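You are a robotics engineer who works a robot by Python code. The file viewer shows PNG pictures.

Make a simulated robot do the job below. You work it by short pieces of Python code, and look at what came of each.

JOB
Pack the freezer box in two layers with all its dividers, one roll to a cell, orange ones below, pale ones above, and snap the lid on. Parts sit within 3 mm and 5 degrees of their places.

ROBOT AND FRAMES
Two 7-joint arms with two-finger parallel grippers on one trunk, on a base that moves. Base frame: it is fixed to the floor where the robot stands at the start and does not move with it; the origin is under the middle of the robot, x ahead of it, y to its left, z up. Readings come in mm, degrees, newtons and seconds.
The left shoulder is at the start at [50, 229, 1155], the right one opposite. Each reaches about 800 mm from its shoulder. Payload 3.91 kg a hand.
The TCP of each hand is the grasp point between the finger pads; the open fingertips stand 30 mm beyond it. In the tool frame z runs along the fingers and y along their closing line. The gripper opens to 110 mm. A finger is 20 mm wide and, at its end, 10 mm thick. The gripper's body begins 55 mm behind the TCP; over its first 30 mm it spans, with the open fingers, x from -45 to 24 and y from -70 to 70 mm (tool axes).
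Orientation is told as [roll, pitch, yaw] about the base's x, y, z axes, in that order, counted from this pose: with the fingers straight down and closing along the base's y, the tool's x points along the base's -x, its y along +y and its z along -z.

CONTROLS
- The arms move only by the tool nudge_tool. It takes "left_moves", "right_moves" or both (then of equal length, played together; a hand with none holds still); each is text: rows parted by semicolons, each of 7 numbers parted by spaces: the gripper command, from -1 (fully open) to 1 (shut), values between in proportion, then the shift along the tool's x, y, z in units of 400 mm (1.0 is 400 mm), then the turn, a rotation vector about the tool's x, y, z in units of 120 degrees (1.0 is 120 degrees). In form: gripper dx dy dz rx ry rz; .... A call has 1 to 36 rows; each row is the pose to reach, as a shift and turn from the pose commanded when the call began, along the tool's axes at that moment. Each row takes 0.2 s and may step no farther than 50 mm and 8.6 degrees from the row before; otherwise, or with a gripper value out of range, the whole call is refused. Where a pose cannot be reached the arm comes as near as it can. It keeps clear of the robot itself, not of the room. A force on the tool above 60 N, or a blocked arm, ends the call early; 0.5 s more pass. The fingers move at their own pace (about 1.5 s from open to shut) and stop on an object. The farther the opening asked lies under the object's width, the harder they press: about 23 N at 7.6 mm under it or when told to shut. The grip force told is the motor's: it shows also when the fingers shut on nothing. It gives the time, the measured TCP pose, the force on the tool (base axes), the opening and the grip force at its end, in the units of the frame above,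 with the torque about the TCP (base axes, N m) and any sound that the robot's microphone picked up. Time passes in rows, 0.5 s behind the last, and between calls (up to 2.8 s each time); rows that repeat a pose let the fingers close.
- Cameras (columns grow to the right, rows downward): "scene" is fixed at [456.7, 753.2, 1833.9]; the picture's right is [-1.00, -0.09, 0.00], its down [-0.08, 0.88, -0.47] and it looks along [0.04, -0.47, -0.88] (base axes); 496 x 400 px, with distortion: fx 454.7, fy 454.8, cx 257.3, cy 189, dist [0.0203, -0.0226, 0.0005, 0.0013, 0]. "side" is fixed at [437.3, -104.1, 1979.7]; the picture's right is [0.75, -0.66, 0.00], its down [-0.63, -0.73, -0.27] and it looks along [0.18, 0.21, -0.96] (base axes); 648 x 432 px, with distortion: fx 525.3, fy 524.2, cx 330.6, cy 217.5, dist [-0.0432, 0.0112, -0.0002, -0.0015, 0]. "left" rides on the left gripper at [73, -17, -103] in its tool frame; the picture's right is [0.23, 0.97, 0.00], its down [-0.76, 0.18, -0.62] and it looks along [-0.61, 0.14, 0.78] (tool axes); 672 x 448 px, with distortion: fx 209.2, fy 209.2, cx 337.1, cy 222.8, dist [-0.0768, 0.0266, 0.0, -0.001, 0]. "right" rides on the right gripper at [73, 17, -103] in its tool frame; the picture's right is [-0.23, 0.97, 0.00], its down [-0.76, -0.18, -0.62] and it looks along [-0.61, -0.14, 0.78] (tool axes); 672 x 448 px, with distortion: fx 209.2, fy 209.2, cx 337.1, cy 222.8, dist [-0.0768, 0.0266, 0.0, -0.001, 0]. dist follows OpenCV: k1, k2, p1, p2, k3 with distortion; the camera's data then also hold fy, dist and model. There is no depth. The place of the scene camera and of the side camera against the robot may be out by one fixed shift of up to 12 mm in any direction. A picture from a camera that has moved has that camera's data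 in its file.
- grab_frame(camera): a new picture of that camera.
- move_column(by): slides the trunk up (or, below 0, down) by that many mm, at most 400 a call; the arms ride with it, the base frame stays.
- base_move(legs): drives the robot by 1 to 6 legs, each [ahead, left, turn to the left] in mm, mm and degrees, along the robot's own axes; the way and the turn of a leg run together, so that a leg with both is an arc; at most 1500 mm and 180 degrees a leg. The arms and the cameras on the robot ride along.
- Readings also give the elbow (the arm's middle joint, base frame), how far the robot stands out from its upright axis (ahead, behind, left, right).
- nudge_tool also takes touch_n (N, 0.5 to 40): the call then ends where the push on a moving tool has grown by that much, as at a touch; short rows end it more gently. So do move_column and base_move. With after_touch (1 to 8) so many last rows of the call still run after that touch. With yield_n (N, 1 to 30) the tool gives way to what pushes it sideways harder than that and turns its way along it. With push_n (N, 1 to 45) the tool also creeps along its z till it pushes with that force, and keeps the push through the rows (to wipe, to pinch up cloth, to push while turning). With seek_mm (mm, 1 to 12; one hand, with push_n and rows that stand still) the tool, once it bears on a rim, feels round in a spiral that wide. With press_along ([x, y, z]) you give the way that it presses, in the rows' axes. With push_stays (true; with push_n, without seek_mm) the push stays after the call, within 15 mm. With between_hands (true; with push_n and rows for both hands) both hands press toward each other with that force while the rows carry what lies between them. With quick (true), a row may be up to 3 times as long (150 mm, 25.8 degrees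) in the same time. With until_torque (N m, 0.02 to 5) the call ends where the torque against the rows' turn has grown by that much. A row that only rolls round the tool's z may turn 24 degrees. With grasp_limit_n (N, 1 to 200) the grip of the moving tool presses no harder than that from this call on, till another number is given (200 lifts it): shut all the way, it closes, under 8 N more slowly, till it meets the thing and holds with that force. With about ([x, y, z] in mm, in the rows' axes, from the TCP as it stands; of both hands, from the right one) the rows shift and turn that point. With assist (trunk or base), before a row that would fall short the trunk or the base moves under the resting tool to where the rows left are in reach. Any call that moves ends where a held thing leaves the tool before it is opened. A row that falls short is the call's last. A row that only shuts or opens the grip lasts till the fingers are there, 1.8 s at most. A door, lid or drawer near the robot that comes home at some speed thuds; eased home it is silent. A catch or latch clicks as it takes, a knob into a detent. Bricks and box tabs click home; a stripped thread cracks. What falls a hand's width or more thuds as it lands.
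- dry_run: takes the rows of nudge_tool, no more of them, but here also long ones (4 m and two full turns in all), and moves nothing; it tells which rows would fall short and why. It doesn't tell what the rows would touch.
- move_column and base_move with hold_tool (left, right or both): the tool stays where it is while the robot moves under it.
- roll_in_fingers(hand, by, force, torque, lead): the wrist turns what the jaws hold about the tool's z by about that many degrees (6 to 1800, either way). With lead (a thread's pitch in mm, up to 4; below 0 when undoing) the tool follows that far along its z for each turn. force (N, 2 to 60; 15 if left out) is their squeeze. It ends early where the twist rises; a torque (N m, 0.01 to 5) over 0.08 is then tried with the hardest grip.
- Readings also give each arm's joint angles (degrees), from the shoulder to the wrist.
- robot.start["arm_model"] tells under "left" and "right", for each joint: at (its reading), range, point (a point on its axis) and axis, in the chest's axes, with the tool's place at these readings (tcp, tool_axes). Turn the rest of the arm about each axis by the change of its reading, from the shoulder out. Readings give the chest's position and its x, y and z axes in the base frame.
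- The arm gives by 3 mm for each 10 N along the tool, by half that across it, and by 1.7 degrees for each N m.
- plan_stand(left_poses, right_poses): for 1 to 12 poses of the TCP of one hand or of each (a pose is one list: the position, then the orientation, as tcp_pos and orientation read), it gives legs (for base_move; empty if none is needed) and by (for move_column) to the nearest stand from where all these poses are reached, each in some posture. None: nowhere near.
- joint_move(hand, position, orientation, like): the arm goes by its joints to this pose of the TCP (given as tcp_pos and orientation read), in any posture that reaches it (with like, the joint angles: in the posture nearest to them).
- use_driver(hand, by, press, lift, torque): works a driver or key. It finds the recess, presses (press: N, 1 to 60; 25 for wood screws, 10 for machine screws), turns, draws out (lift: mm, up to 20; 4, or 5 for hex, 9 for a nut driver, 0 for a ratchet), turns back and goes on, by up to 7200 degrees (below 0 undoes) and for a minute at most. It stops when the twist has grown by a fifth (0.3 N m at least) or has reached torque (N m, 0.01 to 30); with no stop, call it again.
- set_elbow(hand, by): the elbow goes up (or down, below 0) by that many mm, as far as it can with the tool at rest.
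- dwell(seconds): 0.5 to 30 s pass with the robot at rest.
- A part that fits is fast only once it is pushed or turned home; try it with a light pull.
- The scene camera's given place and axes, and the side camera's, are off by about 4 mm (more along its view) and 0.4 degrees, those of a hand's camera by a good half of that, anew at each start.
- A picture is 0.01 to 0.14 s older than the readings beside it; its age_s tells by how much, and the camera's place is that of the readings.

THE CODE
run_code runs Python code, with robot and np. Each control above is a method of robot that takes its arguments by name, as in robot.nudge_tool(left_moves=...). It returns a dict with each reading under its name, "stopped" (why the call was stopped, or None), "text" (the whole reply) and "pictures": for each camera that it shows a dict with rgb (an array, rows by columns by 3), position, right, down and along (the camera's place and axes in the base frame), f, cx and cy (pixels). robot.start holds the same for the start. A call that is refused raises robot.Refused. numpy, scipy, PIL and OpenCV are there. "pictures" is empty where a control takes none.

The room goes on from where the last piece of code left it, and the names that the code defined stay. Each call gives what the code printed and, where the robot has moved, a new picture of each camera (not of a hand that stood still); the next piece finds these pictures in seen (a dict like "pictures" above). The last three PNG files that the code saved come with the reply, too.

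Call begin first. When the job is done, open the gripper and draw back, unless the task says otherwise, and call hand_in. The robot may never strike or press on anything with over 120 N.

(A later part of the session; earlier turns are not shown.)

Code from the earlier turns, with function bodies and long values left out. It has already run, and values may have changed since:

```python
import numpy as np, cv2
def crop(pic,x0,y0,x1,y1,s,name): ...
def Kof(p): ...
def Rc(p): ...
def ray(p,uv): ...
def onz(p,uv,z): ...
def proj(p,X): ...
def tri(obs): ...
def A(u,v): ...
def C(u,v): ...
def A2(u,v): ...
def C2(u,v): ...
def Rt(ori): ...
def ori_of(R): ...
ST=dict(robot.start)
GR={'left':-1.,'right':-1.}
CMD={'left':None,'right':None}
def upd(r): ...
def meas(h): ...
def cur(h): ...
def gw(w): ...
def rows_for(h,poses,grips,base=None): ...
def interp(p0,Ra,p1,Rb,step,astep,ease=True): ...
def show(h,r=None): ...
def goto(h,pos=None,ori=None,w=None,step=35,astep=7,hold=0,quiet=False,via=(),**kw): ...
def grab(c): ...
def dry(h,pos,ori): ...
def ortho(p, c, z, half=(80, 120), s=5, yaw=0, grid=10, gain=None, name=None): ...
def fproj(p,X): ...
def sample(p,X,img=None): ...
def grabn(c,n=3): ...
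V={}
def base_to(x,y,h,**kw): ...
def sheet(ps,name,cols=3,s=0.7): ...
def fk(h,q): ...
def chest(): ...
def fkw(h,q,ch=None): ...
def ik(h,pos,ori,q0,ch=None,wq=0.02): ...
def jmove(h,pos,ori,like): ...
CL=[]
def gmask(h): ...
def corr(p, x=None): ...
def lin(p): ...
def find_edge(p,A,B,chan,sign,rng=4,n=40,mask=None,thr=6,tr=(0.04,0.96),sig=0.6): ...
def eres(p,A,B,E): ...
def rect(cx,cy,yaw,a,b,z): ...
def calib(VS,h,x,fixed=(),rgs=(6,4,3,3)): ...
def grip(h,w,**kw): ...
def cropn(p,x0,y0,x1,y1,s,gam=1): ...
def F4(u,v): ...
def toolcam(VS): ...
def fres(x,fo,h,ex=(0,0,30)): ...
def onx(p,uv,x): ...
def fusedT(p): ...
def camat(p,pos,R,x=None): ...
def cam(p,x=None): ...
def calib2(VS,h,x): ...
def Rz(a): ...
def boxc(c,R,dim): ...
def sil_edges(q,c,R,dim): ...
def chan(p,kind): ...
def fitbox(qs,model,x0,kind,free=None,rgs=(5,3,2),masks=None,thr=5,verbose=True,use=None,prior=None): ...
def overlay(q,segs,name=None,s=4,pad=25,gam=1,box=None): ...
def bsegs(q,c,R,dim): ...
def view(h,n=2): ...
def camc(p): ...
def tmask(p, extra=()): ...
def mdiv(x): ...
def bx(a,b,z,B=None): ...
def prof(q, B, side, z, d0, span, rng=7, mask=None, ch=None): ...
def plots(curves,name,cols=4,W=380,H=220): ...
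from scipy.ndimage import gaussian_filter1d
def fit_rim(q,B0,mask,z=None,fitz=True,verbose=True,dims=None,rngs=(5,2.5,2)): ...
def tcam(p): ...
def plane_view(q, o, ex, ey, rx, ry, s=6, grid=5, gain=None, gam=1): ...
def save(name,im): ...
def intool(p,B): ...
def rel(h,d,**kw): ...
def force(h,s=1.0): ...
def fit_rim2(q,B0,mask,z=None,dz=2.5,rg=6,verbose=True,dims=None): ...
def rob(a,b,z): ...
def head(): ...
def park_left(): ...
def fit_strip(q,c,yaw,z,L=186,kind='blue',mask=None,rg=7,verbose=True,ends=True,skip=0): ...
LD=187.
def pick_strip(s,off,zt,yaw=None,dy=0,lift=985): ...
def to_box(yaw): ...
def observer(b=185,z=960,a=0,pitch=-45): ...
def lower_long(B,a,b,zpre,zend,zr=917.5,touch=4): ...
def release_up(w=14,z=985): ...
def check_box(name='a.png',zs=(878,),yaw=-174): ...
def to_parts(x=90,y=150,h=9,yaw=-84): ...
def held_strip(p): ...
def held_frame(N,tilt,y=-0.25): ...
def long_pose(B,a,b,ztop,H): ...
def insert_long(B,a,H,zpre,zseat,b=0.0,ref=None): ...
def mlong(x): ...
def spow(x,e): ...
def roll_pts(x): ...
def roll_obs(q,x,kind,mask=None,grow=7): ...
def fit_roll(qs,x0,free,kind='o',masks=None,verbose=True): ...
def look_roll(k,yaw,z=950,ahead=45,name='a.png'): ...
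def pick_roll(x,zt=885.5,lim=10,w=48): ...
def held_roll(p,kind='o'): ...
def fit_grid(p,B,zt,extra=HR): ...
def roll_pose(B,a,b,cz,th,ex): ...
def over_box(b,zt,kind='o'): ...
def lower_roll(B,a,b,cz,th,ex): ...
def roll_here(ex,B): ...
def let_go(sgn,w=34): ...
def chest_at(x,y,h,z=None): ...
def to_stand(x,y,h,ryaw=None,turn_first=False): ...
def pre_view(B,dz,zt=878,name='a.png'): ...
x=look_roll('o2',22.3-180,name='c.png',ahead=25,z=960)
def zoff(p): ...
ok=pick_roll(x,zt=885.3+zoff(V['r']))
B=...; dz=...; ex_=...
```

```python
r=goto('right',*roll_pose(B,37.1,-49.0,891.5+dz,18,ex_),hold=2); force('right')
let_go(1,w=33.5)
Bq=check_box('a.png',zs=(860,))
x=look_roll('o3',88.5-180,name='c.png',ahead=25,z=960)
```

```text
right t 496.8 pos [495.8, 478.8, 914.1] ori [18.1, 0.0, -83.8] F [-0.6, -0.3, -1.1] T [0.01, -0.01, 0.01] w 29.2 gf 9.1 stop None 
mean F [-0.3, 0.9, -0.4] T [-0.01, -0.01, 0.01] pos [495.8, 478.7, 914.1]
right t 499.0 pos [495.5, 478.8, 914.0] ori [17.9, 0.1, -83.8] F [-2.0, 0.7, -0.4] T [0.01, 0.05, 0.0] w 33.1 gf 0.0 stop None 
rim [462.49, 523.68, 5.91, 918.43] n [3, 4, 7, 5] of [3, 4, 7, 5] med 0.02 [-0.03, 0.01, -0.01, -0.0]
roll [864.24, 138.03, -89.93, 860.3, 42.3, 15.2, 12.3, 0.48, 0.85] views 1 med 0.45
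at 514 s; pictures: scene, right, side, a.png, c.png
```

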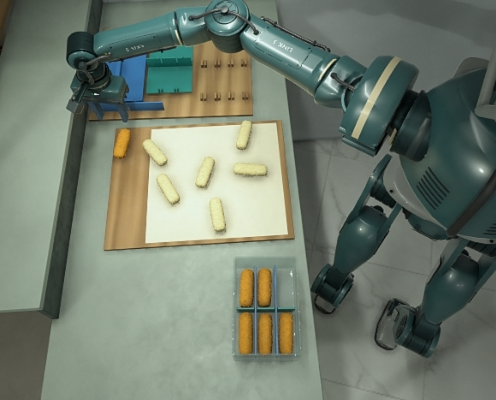

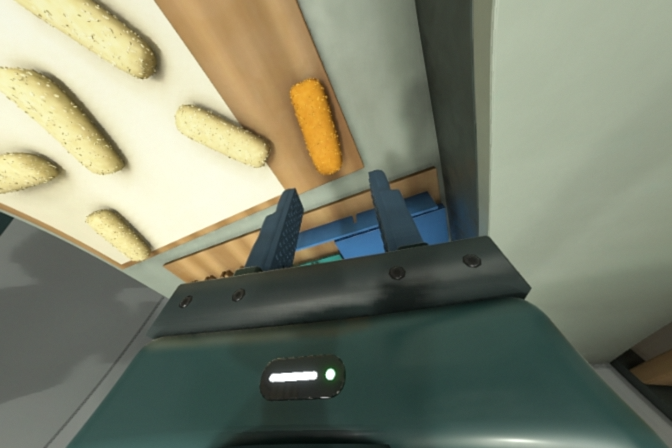

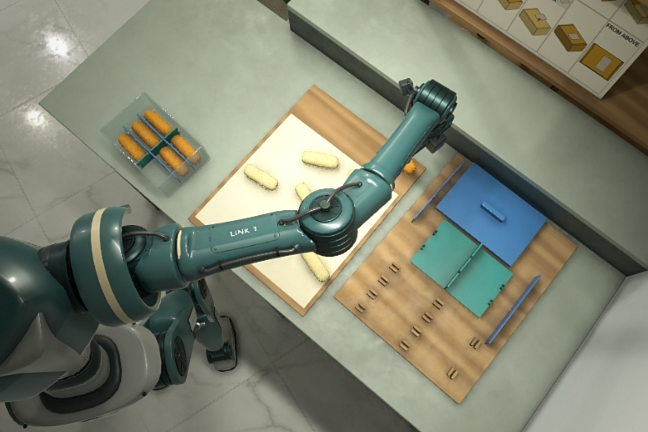

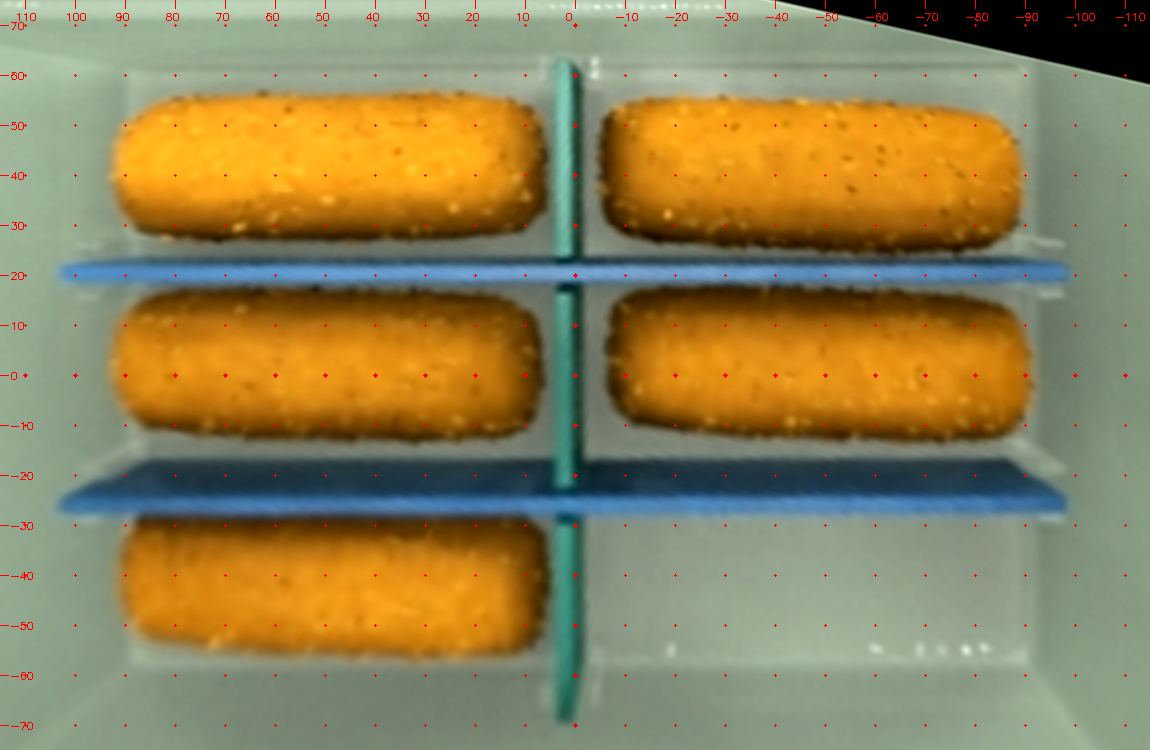

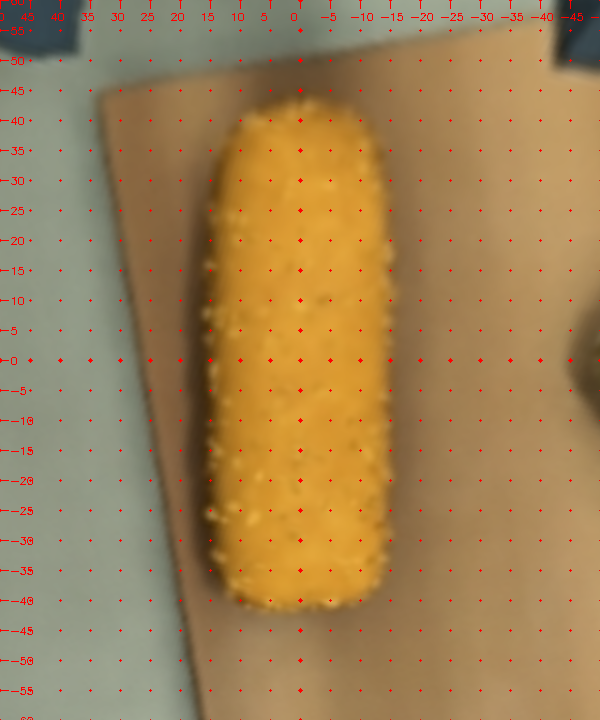

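```python
ok=pick_roll(x,zt=885.3+zoff(V['r']),w=44)
if ok:
    B,ex_,dz=over_box(-48.3,878)
    r=lower_roll(B,-35.4,-48.3,891.8+dz,-20,ex_); force('right'); pre_view(B,dz)
```

```text
right t 518.9 pos [863.9, 139.5, 884.1] ori [0.1, -0.1, -89.7] F [0.3, 0.1, 0.3] T [0.01, -0.01, 0.01] w 29.7 gf 8.8 stop None 
right t 521.8 pos [865.2, 139.2, 1002.0] ori [0.1, -0.1, -89.7] F [0.2, 0.4, -0.8] T [0.04, -0.02, 0.01] w 29.7 gf 8.4 stop None 
held roll near end 42.2
rim [463.46, 523.49, 5.95, 916.81] n [6, 0, 3, 6] of [6, 0, 4, 6] med 0.09 [-0.0, 0.0, 0.04, 0.02]
strips at [np.float64(-21.0), np.float64(21.4)]
prior in cmd frame [463.  521.6] dz -0.8
right t 530.9 pos [440.5, 473.8, 913.5] ori [-19.9, -0.3, -83.7] F [0.2, -0.2, -0.4] T [0.0, -0.01, 0.0] w 29.7 gf 8.7 stop None 
roll centre by reading [-35.3 -47.4 890.6]
mean F [-0.2, 0.2, 0.2] T [-0.01, 0.0, -0.04] pos [440.5, 473.8, 913.8]
at 532 s; pictures: scene, right, side, a.png
```

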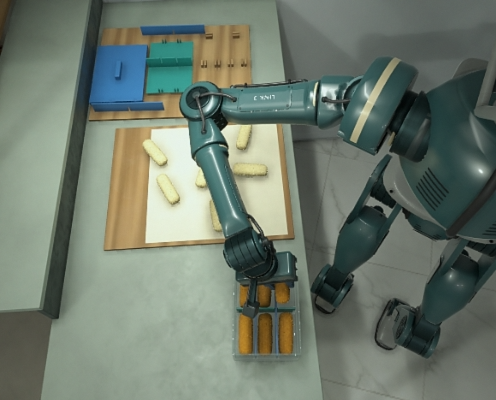

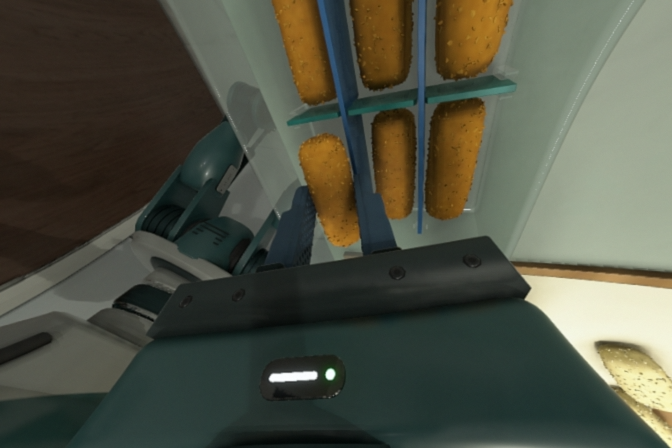

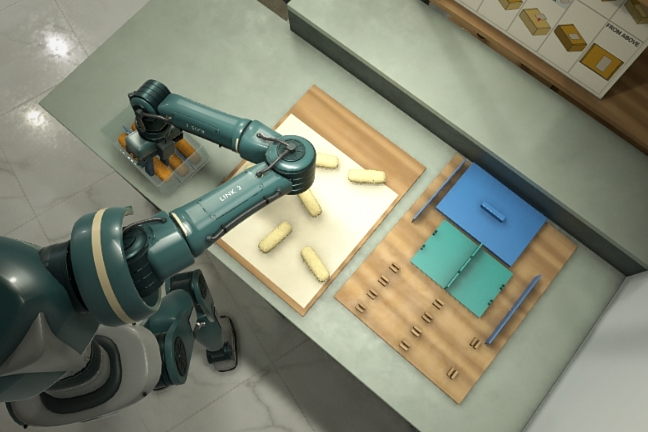

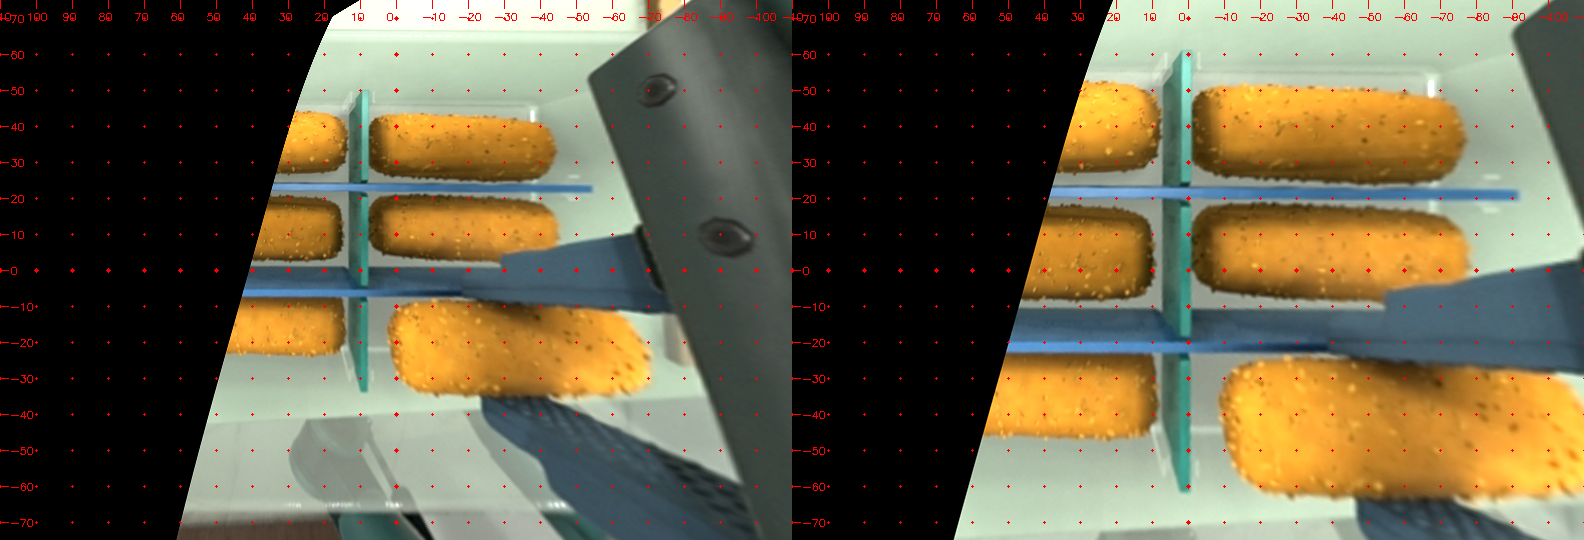

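```python
let_go(-1,w=33.5)
Bq=check_box('a.png',zs=(859,))
goto('right',bx(-105,0,1000),[0,0,-174],hold=2,quiet=True); p=view('right',3); q=cam(p); Bn=fit_rim2(q,Bq,tmask(p),z=917.5)
save('b.png',ortho(q,Bn[:2],859,half=(75,115),s=5,yaw=Bn[2],gain=(3,99)))
print(robot.plan_stand(right_poses=[[792,-133,895,0,0,-172],[792,-133,990,0,0,-172]])['text'])
```

```text
right t 533.1 pos [440.5, 473.8, 913.8] ori [-19.9, -0.3, -83.6] F [-0.5, -0.3, 0.3] T [-0.02, 0.02, 0.01] w 33.5 gf 0.2 stop None 
rim [462.28, 523.93, 5.95, 917.63] n [3, 4, 7, 5] of [3, 4, 7, 5] med 0.03 [-0.03, -0.01, -0.04, -0.0]
rim [463.07, 523.8, 5.94, 917.96] n [0, 2, 8, 4] of [0, 2, 8, 4] med 0.03 [0.0, 0.0, 0.02, -0.02]
legs: [[-225.0, -150.0, 0.0]]
by: 0.0
at 541 s; pictures: scene, right, side, a.png, b.png
```

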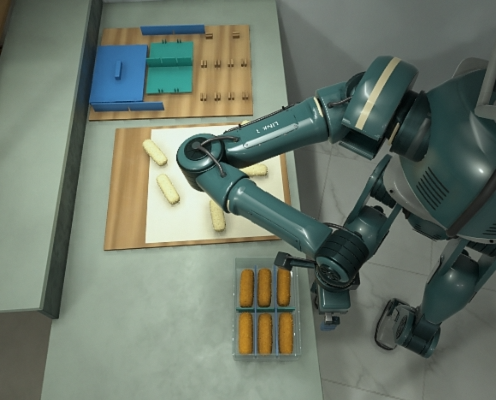

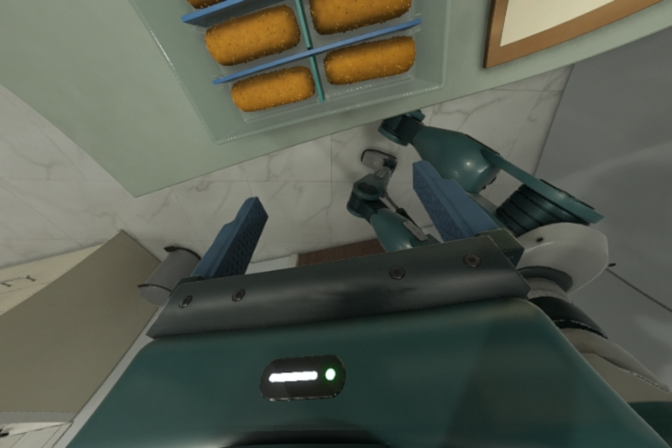

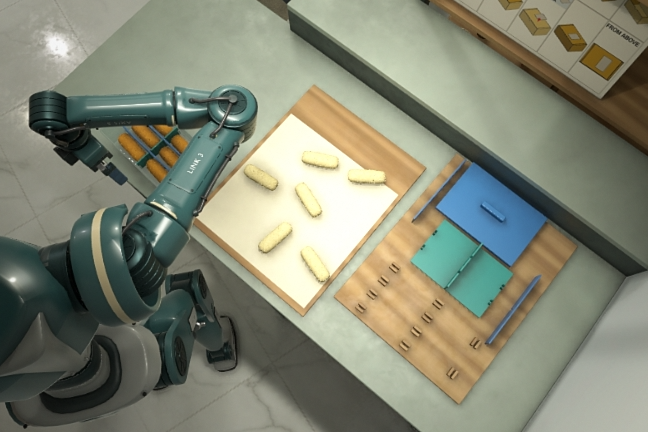

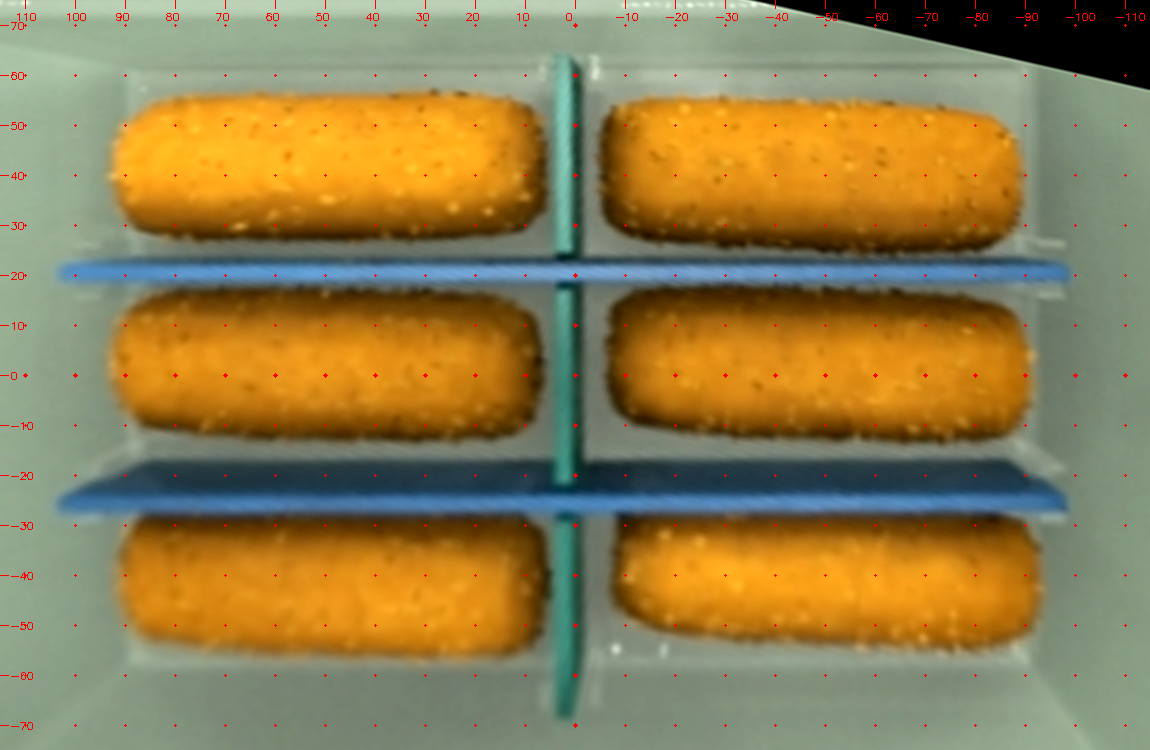

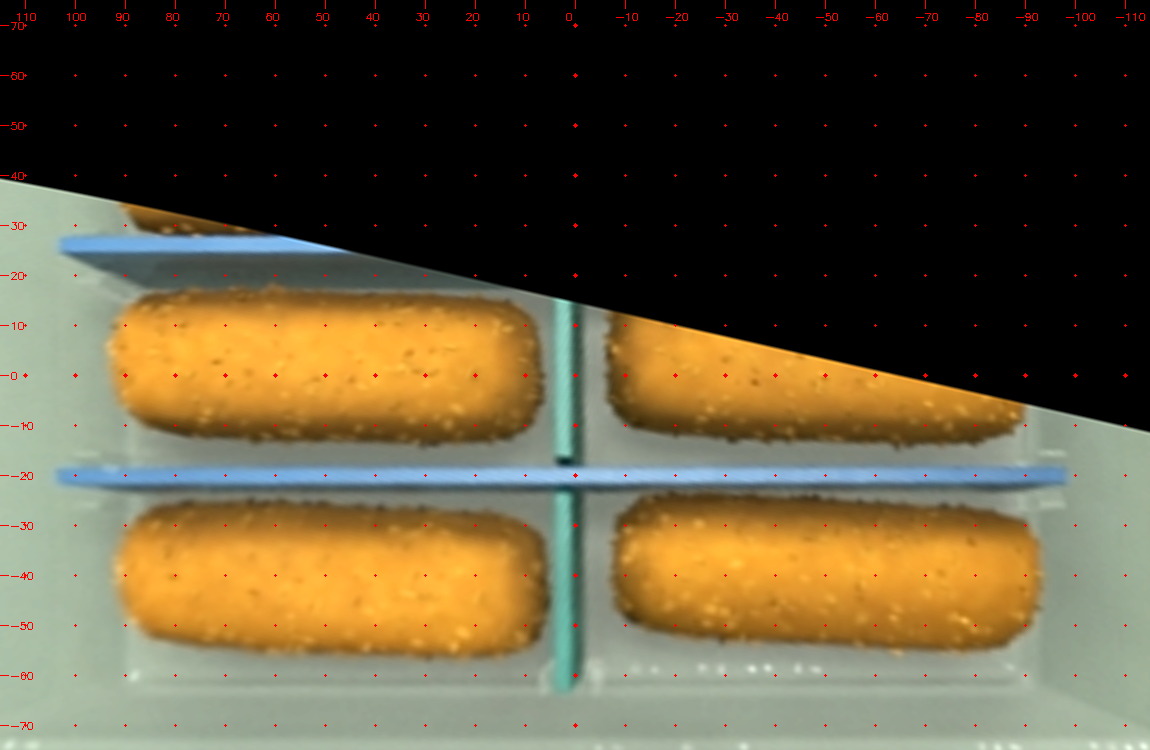

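```python
def grid_meas(p,Bq,zt,zr):
    q=cam(p); m=tmask(p); st=[]
    for a in (-21,21.5):
        try:
            sb,eb=fit_strip(q,bx(a,0,0,Bq),Bq[2]+90,zt,L=LD,mask=m,verbose=False); st.append((np.round((Rz(Bq[2]).T@(np.r_[sb[:2]-Bq[:2],0]))[0],1),np.round(sb[2]-90-Bq[2],2),np.round(eb,1).tolist()))
        except Exception as e: st.append(None)
    print('strips',st)
    r=q['rgb'].astype(np.float32); ch=r[...,0]-r[...,2]
    for a in (42.9,0,-42.9):
        for b in (48.3,-48.3):
            c=bx(a,b,0,Bq); Bc=np.r_[c[:2],Bq[2]]; e=[]
            for side,d0,sp in [(0,15,(-25,25)),(2,15,(-25,25)),(3,42.5,(-5,5)),(1,42.5,(-5,5))]:
                cc=prof(q,Bc,side,zr,d0,sp,rng=7,mask=m,ch=ch/(r[...,0]+25))
                e.append(np.nan if cc is None else cc[0][np.argmin(np.gradient(gaussian_filter1d(cc[1],3)))])
            print((a,b),'off x %.1f y %.1f'%((e[0]-e[1])/2,(e[2]-e[3])/2),'size %.1f %.1f'%(e[0]+e[1],e[2]+e[3]))
grid_meas(V['chk'],Bq,878,859); grid_meas(p,Bn,878,859)
```

```text
strips [(np.float64(-20.9), np.float64(0.1), [92.5, 91.3]), (np.float64(21.5), np.float64(-0.0), [93.7, 92.3])]
(42.9, 48.3) off x -3.4 y 0.8 size 33.2 87.0
(42.9, -48.3) off x -4.1 y 0.9 size 32.2 84.0
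(0, 48.3) off x 2.6 y 1.3 size 30.8 86.0
(0, -48.3) off x 2.7 y -0.6 size 30.2 84.2
(-42.9, 48.3) off x 0.9 y -0.2 size 28.2 86.2
(-42.9, -48.3) off x 2.2 y -2.2 size 26.0 85.0
strips [(np.float64(-21.2), np.float64(0.05), [94.1, 92.3]), None]
(42.9, 48.3) off x nan y nan size nan nan
(42.9, -48.3) off x nan y nan size nan nan
(0, 48.3) off x -0.7 y 1.2 size 35.4 86.2
(0, -48.3) off x nan y nan size nan nan
(-42.9, 48.3) off x 3.8 y 0.0 size 33.2 86.2
(-42.9, -48.3) off x 4.9 y -2.2 size 31.4 85.0
at 541 s; pictures: none, as the robot has not moved
```

```python
BM=np.array([462.5,523.7,6.0])
def nudge_roll(a,b,da,db,ztop,N=3):
    goto('right',bx(a,b,975,BM),[0,0,-84],w=0,via=[(bx(a,b,1000,BM),[0,0,-84])],hold=2,quiet=True)
    goto('right',bx(a,b,ztop+38,BM),step=10,touch_n=3,quiet=True)
    r=goto('right',bx(a,b,ztop+24,BM),step=1.5,touch_n=2)
    if not r['stopped']: return
    p0,R=cur('right'); d=Rz(6)@np.array([da,db,0.])
    ps=[(p0,R)]*4+[(p0+d*t,R) for t in np.linspace(0.125,1,8)]+[(p0+d,R)]*2
    r=upd(robot.nudge_tool(right_moves=rows_for('right',ps,[GR['right']]*len(ps)),push_n=N)); CMD['right']=None; show('right')
    rel('right',[0,0,20],step=7,quiet=True)
    goto('right',np.r_[cur('right')[0][:2],1000],quiet=True)
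nudge_roll(-39.5,-50,-4,0,872)
goto('right',bx(-105,0,1000),[0,0,-174],w=110,hold=2,quiet=True); p=view('right',3); q=cam(p); Bn=fit_rim2(q,Bq,tmask(p),z=917.5)
save('b.png',ortho(q,Bn[:2],859,half=(75,115),s=5,yaw=Bn[2],gain=(3,99)))
```

```text
right t 550.3 pos [426.2, 468.4, 903.3] ori [-0.1, -0.1, -83.6] F [0.2, -0.1, -0.5] T [0.04, 0.02, 0.0] w 0.1 gf 13.2 stop stopped in row 8 (right hand): the force on the tool changed by as much as was asked; the commanded pose now lies on the row's line, as far along as the tool got 
right t 553.2 pos [424.2, 469.1, 903.8] ori [0.2, 0.1, -83.7] F [0.7, 2.0, 4.1] T [0.03, -0.03, -0.01] w 0.1 gf 13.3 stop None 
rim [462.93, 524.38, 5.96, 918.13] n [0, 2, 8, 4] of [0, 2, 8, 4] med 0.04 [0.0, 0.01, 0.03, -0.03]
at 559 s; pictures: scene, side, b.png
```

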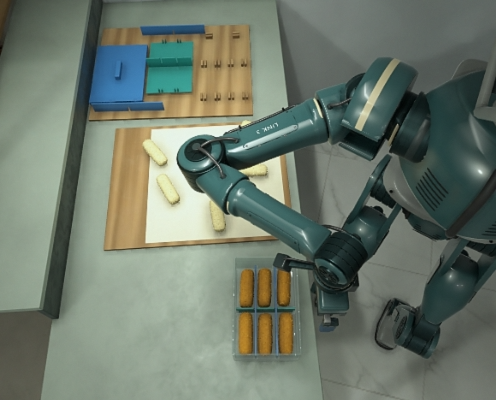

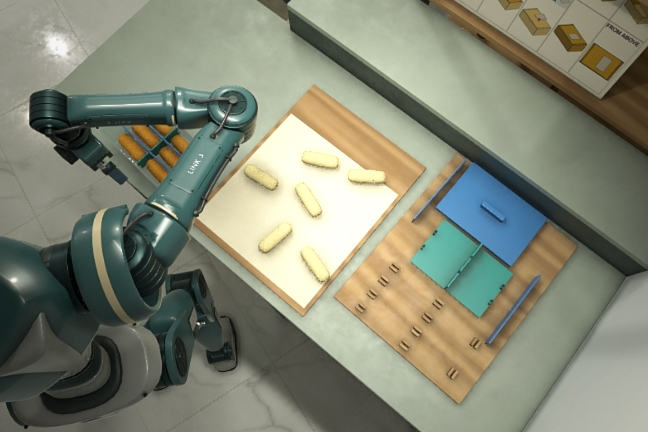

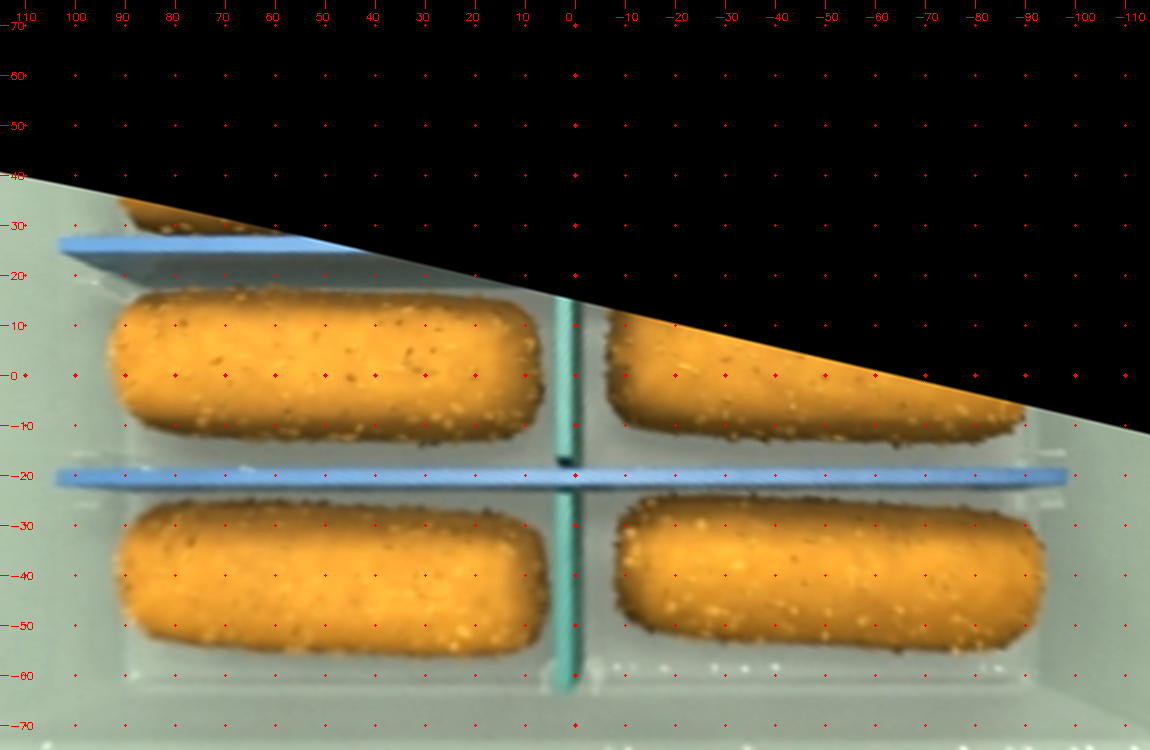

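```python
for st in [(120,0,62),(125,-40,62),(135,-50,72)]:
    ch=chest_at(*st); print(st)
    for n,pos,y in [('floor',(792,-133,892),-172),('floor',(792,-133,1000),-172),('blueL',(893,27,891),-172),('blueL',(853,21,891),8),('blueR',(830,-265,891),-172),('blueR',(790,-270,891),8),('lid',(924,-88,900),-82),('lid',(924,-88,1000),-82)]:
        qq,e=ik('right',np.array(pos,float),[0,0,y],[92,90,-92,80,-88,88,-60 if y>-100 else 0],ch,wq=0.05); print('  ',n,pos,y,round(e,1),qq,fkw('right',qq,ch)[2][3])
```

```text
(120, 0, 62)
   floor (792, -133, 892) -172 0.1 [  88.2  113.  -106.9   89.3  -89.    71.4   30. ] [ 555.6 -292.3 1177.2]
   floor (792, -133, 1000) -172 0.0 [ 91.  116.  -88.6  92.2 -90.3  92.3  30.1] [ 544.  -302.4 1178.2]
   blueL (893, 27, 891) -172 0.0 [ 78.8  77.5 -97.3  53.2 -80.8  74.   28.5] [ 648.7 -129.1 1160.6]
   blueL (853, 21, 891) 8 0.1 [  81.    85.4  -99.5   69.6  -84.1   72.4 -142.5] [ 637.6 -169.1 1169.6]
   blueR (830, -265, 891) -172 0.0 [  94.1  116.  -111.    65.8  -84.4   73.5    3.4] [ 543.5 -302.3 1164.2]
   blueR (790, -270, 891) 8 0.7 [  94.5  124.5 -109.    78.   -89.5   74.5 -172. ] [ 505.9 -328.8 1160.7]
   lid (924, -88, 900) -82 0.1 [ 76.5  83.1 -98.3  40.8 -74.3  74.7 -80.2] [ 641.  -158.4 1163.7]
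   lid (924, -88, 1000) -82 0.1 [ 93.5  86.6 -91.3  45.  -91.4  91.7 -77.5] [ 635.9 -174.  1181.7]
(125, -40, 62)
   floor (792, -133, 892) -172 0.1 [  87.   109.2 -106.    91.8  -89.6   71.2   36.5] [ 575.5 -317.7 1178.6]
   floor (792, -133, 1000) -172 0.1 [ 91.4 112.2 -89.   94.8 -90.3  92.4  36.5] [ 564.3 -328.9 1177.7]
   blueL (893, 27, 891) -172 0.0 [ 78.8  72.8 -96.   51.7 -82.1  74.9  32. ] [ 657.7 -144.4 1156.4]
   blueL (853, 21, 891) 8 0.1 [  80.3   80.5  -97.7   68.5  -85.1   73.3 -138.6] [ 650.2 -184.4 1165.3]
   blueR (830, -265, 891) -172 0.0 [  91.7  115.  -109.7   72.6  -85.1   72.5   11. ] [ 552.5 -339.3 1169.6]
   blueR (790, -270, 891) 8 0.1 [  91.8  122.8 -108.6   84.   -89.2   73.  -164.8] [ 518.4 -364.6 1168.5]
   lid (924, -88, 900) -82 0.1 [ 77.6  80.9 -97.2  44.1 -77.1  75.1 -74.3] [ 649.4 -186.9 1162.6]
   lid (924, -88, 1000) -82 0.1 [ 93.4  84.  -91.7  48.  -90.9  91.5 -72.1] [ 645.5 -201.2 1182.3]
(135, -50, 72)
   floor (792, -133, 892) -172 0.1 [  90.   125.5 -107.8   95.7  -91.8   72.4   34.5] [ 567.9 -311.1 1173.6]
   floor (792, -133, 1000) -172 0.1 [ 90.1 128.3 -88.2  98.6 -89.8  91.9  34.3] [ 556.9 -320.  1180.1]
   blueL (893, 27, 891) -172 0.0 [  81.5   90.  -102.5   62.1  -79.8   71.5   34.4] [ 668.9 -151.2 1172.6]
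   blueL (853, 21, 891) 8 0.1 [  85.    96.9 -104.6   76.6  -84.7   71.1 -137.2] [ 657.5 -186.5 1176.4]
   blueR (830, -265, 891) -172 0.0 [  94.4  130.6 -108.3   74.5  -88.8   74.8    8.2] [ 546.4 -326.8 1159.1]
   blueR (790, -270, 891) 8 0.1 [  92.3  137.9 -107.7   85.3  -90.5   73.8 -168.3] [ 512.1 -348.1 1164.8]
   lid (924, -88, 900) -82 0.1 [  86.5   98.  -108.8   53.3  -75.9   72.6  -72.9] [ 655.1 -192.4 1174.9]
   lid (924, -88, 1000) -82 0.0 [ 91.7 101.3 -88.8  56.6 -91.9  92.2 -70.7] [ 648.3 -207.6 1179. ]
at 559 s; pictures: none, as the robot has not moved
```

```python
def travel_pose(yaw=None):
    pc,Rr=cur('right')
    goto('right',rob(400,-170,1060),None if yaw is None else [0,0,yaw],via=[(np.r_[pc[:2],max(pc[2],1040)],None)],quiet=True)
def path(pts):
    for x,y,h in pts:
        r=base_to(x,y,h)
        if r is not None and r['stopped']: print(r['text']); return False
    return True
travel_pose(-120)
path([(45,240,64),(80,-5,64),(118,0,64)])
F0=np.array([792.,-132.5,7.9])
goto('right',bx(-30,0,1000,F0),[0,0,-172.1],via=[(bx(-30,0,1050,F0),[0,0,-172.1])],hold=2); V['f0']=view('right',3)
print(ST['right_elbow'],ST['right_joint angles'])
goto('right',bx(-10,0,960,F0),[0,0,-172.1],hold=2); V['f1']=view('right',3)
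save('a.png',np.vstack([ortho(camc(V[k]),F0[:2],z,half=(75,110),s=4.5,yaw=F0[2]) for k,z in (('f0',851),('f1',851))]))
```

```text
base [[-44.10245005630921, 21.736004670379316, 0.0]] -> [44.9, 236.5, 63.9] [46.0, 238.6, 1182.2] [0.4363, 0.8998, 0.0006] stop None out [499.0, 295.0, 589.0, 502.0]
base [[-204.35731194568072, -136.87603535438825, 0.0]] -> [78.4, -0.7, 64.6] [78.5, -1.3, 1183.3] [0.4296, 0.903, 0.0002] stop None out [499.0, 295.0, 588.0, 502.0]
base [[18.143416061060694, -35.110631632530406, 0.0], [0, 0, -0.5573473379299827]] -> [117.3, 0.0, 64.3] [118.2, 1.2, 1182.8] [0.4374, 0.8992, 0.0003] stop None out [499.0, 295.0, 589.0, 501.0]
right t 571.5 pos [760.7, -138.0, 999.9] ori [0.0, 0.0, -172.0] F [-0.9, -0.6, -1.1] T [0.0, 0.01, 0.01] w 110.0 gf 0.0 stop None 
[515.1, -312.8, 1205.5] [83.1, 124.7, -86.5, 100.2, -86.5, 87.2, 31.7]
right t 572.5 pos [780.6, -135.6, 960.0] ori [0.0, 0.0, -172.0] F [-1.2, 0.7, -0.9] T [-0.03, -0.03, 0.01] w 110.0 gf 0.0 stop None
at 572 s; pictures: scene, right, left, side, a.png
```

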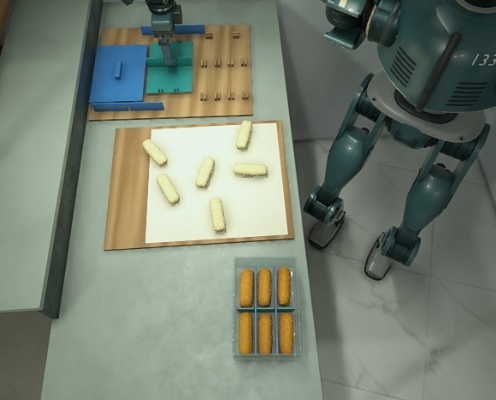

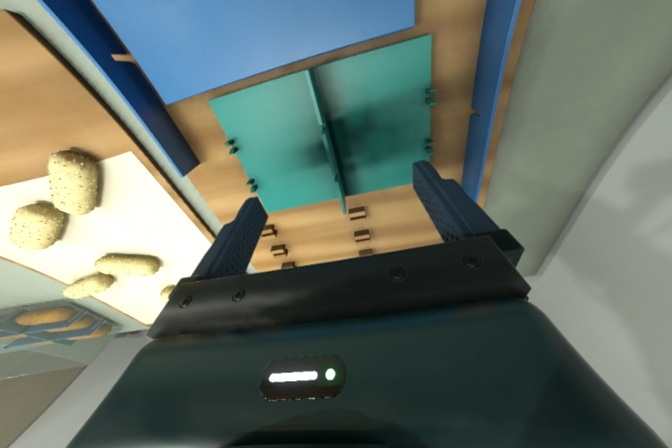

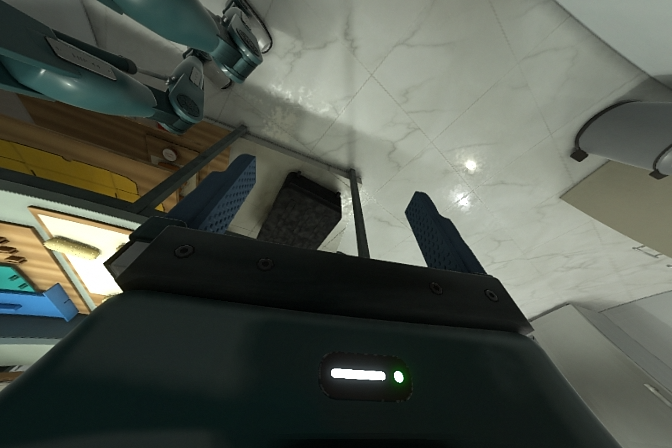

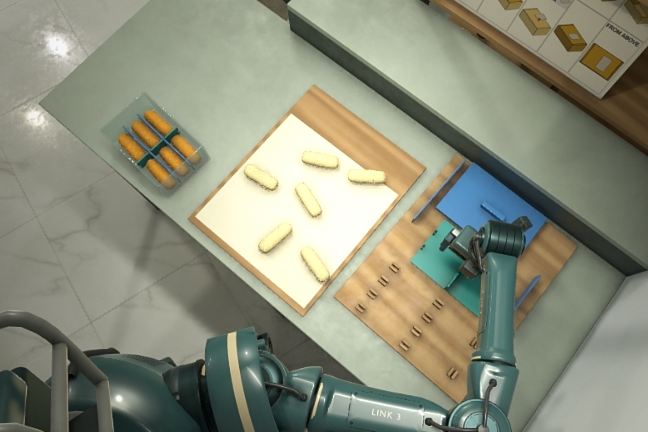

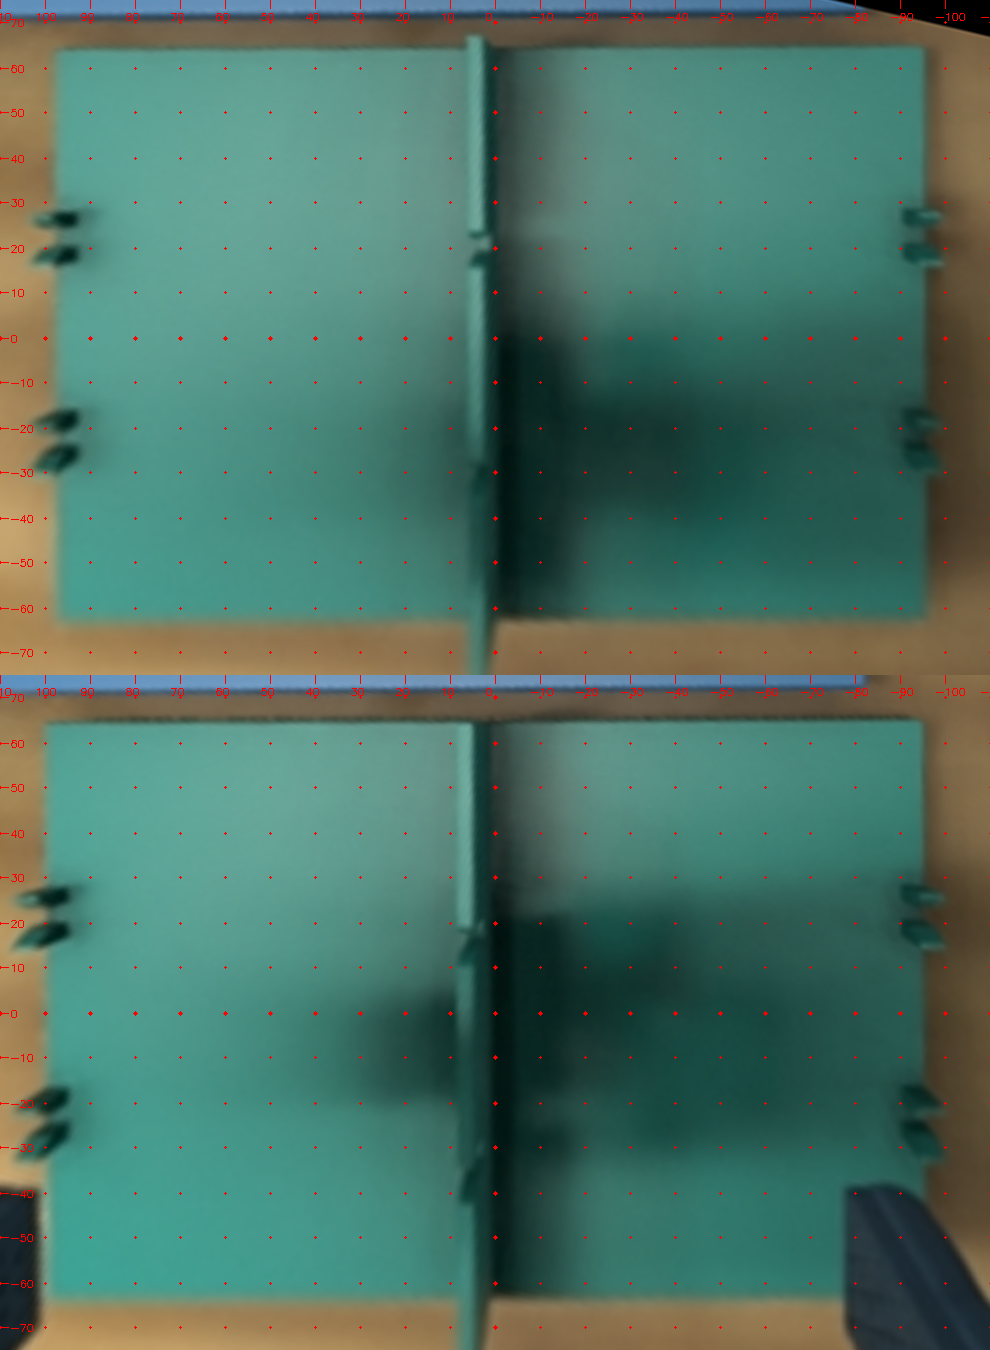

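```python
def mplate(x): return np.array([x[0],x[1],x[3]-x[6]/2]),Rz(x[2]),(x[4],x[5],x[6])
ps=[V['f0'],V['f1'],V['d1'],V['pk2'],V['g6']]
xf=fitbox([cam(p) for p in ps],mplate,[793,-131,7.9,858.5,123,187,3],'green',masks=[tmask(p) for p in ps],free=(0,1,2,3,4,5))
xf2=fitbox([camc(V['f1'])],mplate,xf,'green',masks=[tmask(V['f1'])],free=(0,1,2,3))
xf3=fitbox([camc(V['f0'])],mplate,xf,'green',masks=[tmask(V['f0'])],free=(0,1,2,3))
q=cam(V['pk2']); ex=Rz(xf[2])@np.array([1.,0,0])
save('a.png',np.vstack([plane_view(cam(p),bx(0,1.5,0,xf),ex,(0,0,-1),(-75,75),(-900,-845),s=8) for p in (V['pk2'],V['d1'])]))
save('b.png',cropn(CL[1],0,100,200,290,6))
```

```text
[792.17, -132.27, 8.15, 857.85, 124.58, 187.68, 3.0] n 588 med 0.22
[794.43, -130.92, 8.06, 858.11, 124.58, 187.68, 3.0] n 132 med 0.17
[793.76, -131.99, 8.08, 857.38, 124.58, 187.68, 3.0] n 146 med 0.23
at 572 s; pictures: a.png, b.png
```

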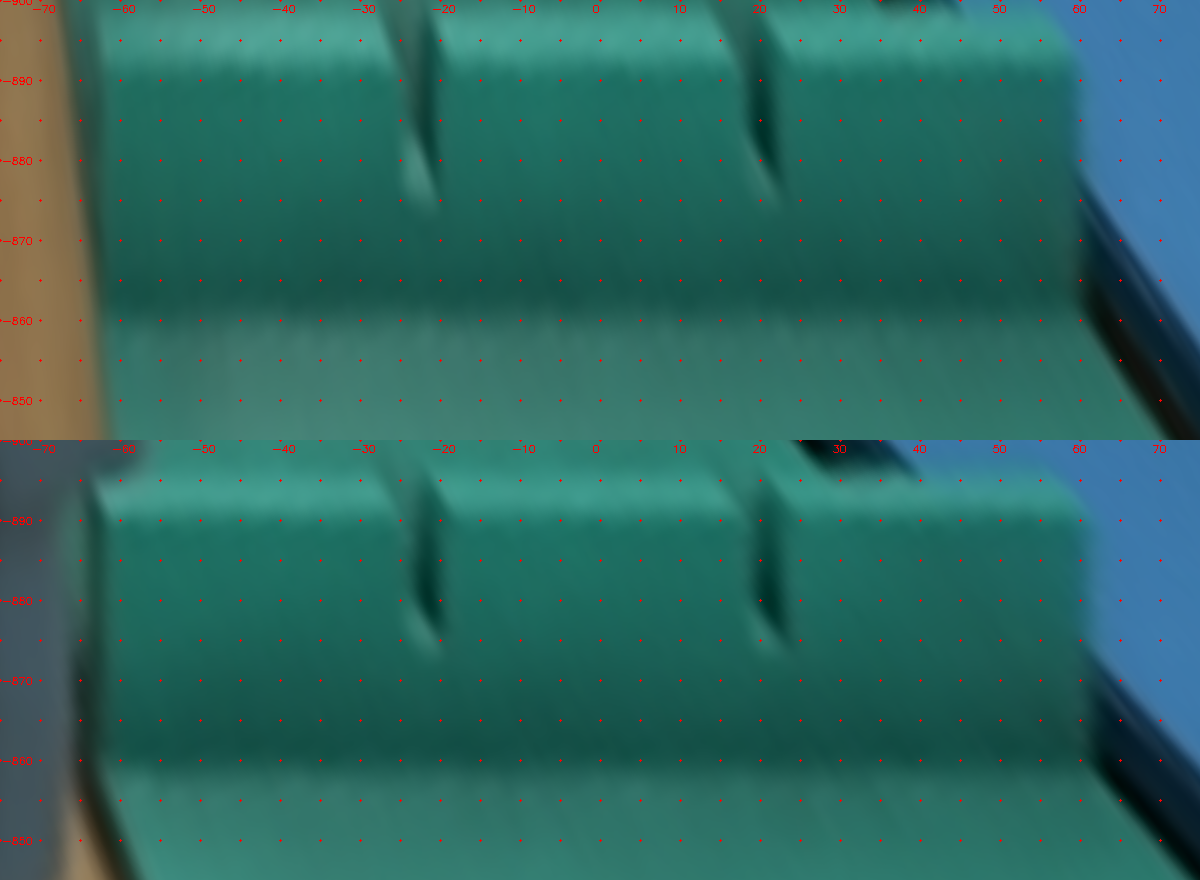

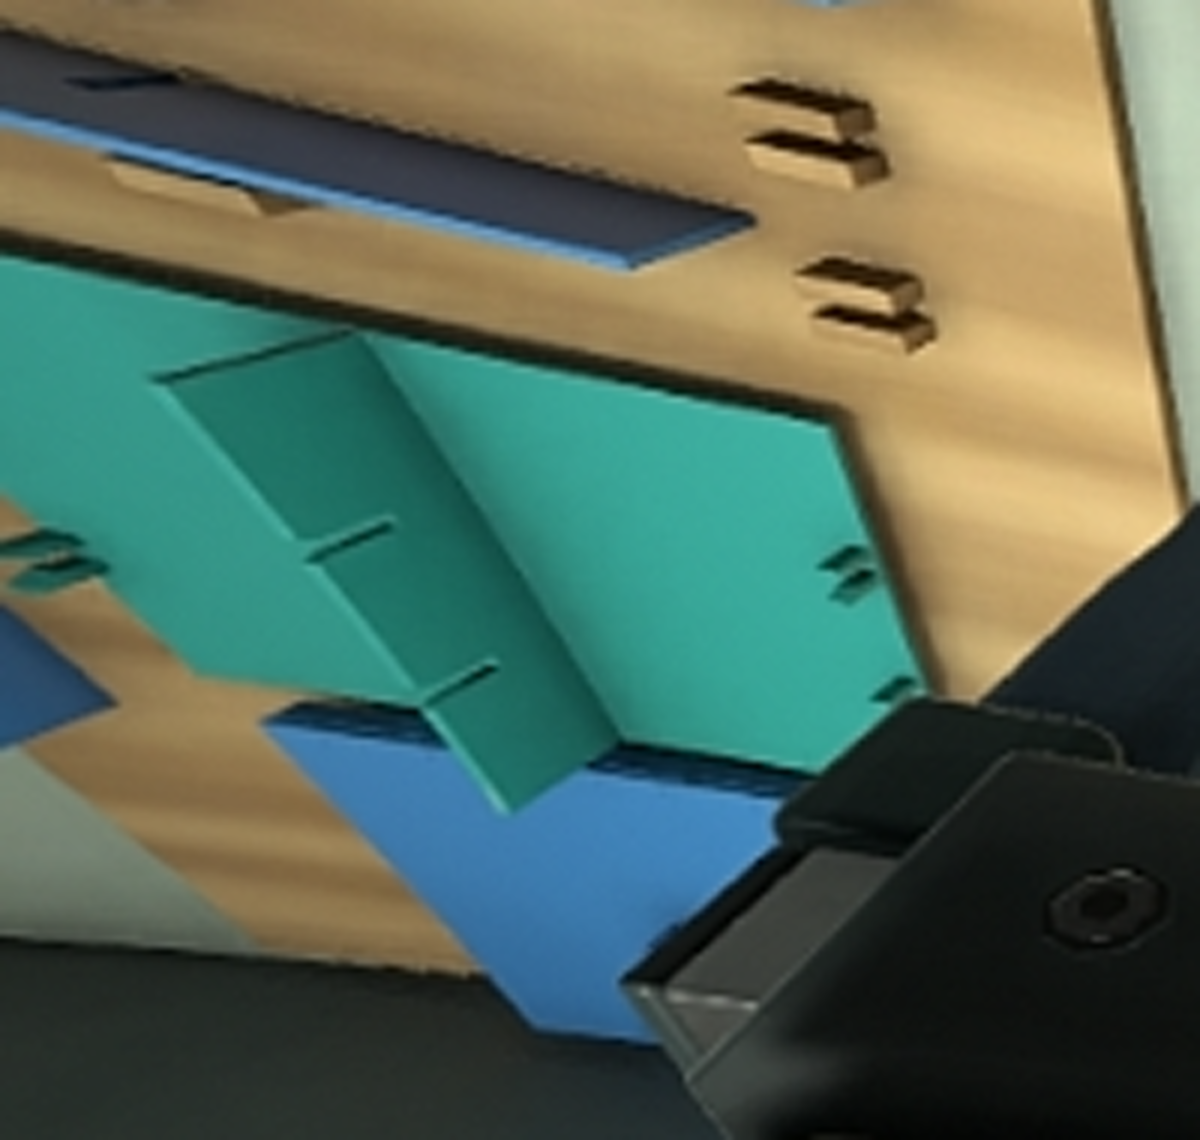

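```python
Fc=np.array([794.2,-131.2,8.08])
goto('right',bx(0,0,932,Fc),[0,0,Fc[2]-180],w=24,hold=5,quiet=True,grasp_limit_n=200)
p=view('right',3); xf2=fitbox([camc(p)],mplate,[*Fc,858,124.4,187.6,3],'green',masks=[tmask(p)],free=(0,1,2,3))
sg,eg=fit_strip(camc(p),xf2,xf2[2],xf2[3]+32,L=123,kind='green',mask=tmask(p))
Fc=np.r_[bx(0,0,0,sg)[:2],xf2[2]]; zt=xf2[3]+38.5; print(Fc,zt)
goto('right',bx(0,0,926,Fc),[0,0,Fc[2]-180],hold=1,quiet=True)
r=goto('right',bx(0,0,zt,Fc),step=6,touch_n=4)
if not r['stopped']:
    V['pk0']=view('right',1)
    grip('right',0,n=5); V['pk1']=view('right',1)
    r=rel('right',[0,0,24],step=4,touch_n=8)
    if not r['stopped']:
        goto('right',np.r_[cur('right')[0][:2],1000],step=20,hold=2); V['pk2']=view('right',3); force('right')
        save('a.png',np.vstack([cropn(V[k],130,20,560,270,2) for k in ('pk1','pk2')]))
```

```text
[793.52, -131.51, 8.25, 858.27, 124.4, 187.6, 3.0] n 116 med 0.13
strip [793.43, -130.91, 7.89] n 3 span 36.0 52.0 wid 2.8 med 0.0 ends +,- [64.3, 61.9]
[ 793.4 -130.9    8.2] 896.7743174506412
right t 575.9 pos [791.3, -132.6, 897.3] ori [0.0, 0.1, -172.0] F [-0.4, 0.7, -0.5] T [0.01, -0.04, 0.0] w 23.8 gf 0.0 stop None 
right t 577.5 pos [791.3, -132.5, 897.3] ori [0.0, 0.1, -172.0] F [0.3, 0.2, 0.4] T [-0.01, 0.04, -0.03] w 2.7 gf 23.3 stop None 
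right t 579.2 pos [791.5, -131.2, 920.9] ori [-0.1, 0.1, -172.0] F [0.6, 0.4, -0.5] T [-0.01, 0.03, 0.03] w 2.7 gf 23.0 stop None 
right t 580.9 pos [792.4, -131.8, 999.8] ori [-0.1, 0.1, -172.0] F [0.3, -0.4, -1.2] T [0.02, 0.01, 0.0] w 2.7 gf 23.0 stop None 
mean F [-0.3, 0.3, -1.4] T [0.02, 0.03, -0.02] pos [792.4, -131.7, 999.6]
at 582 s; pictures: scene, right, side, a.png
```

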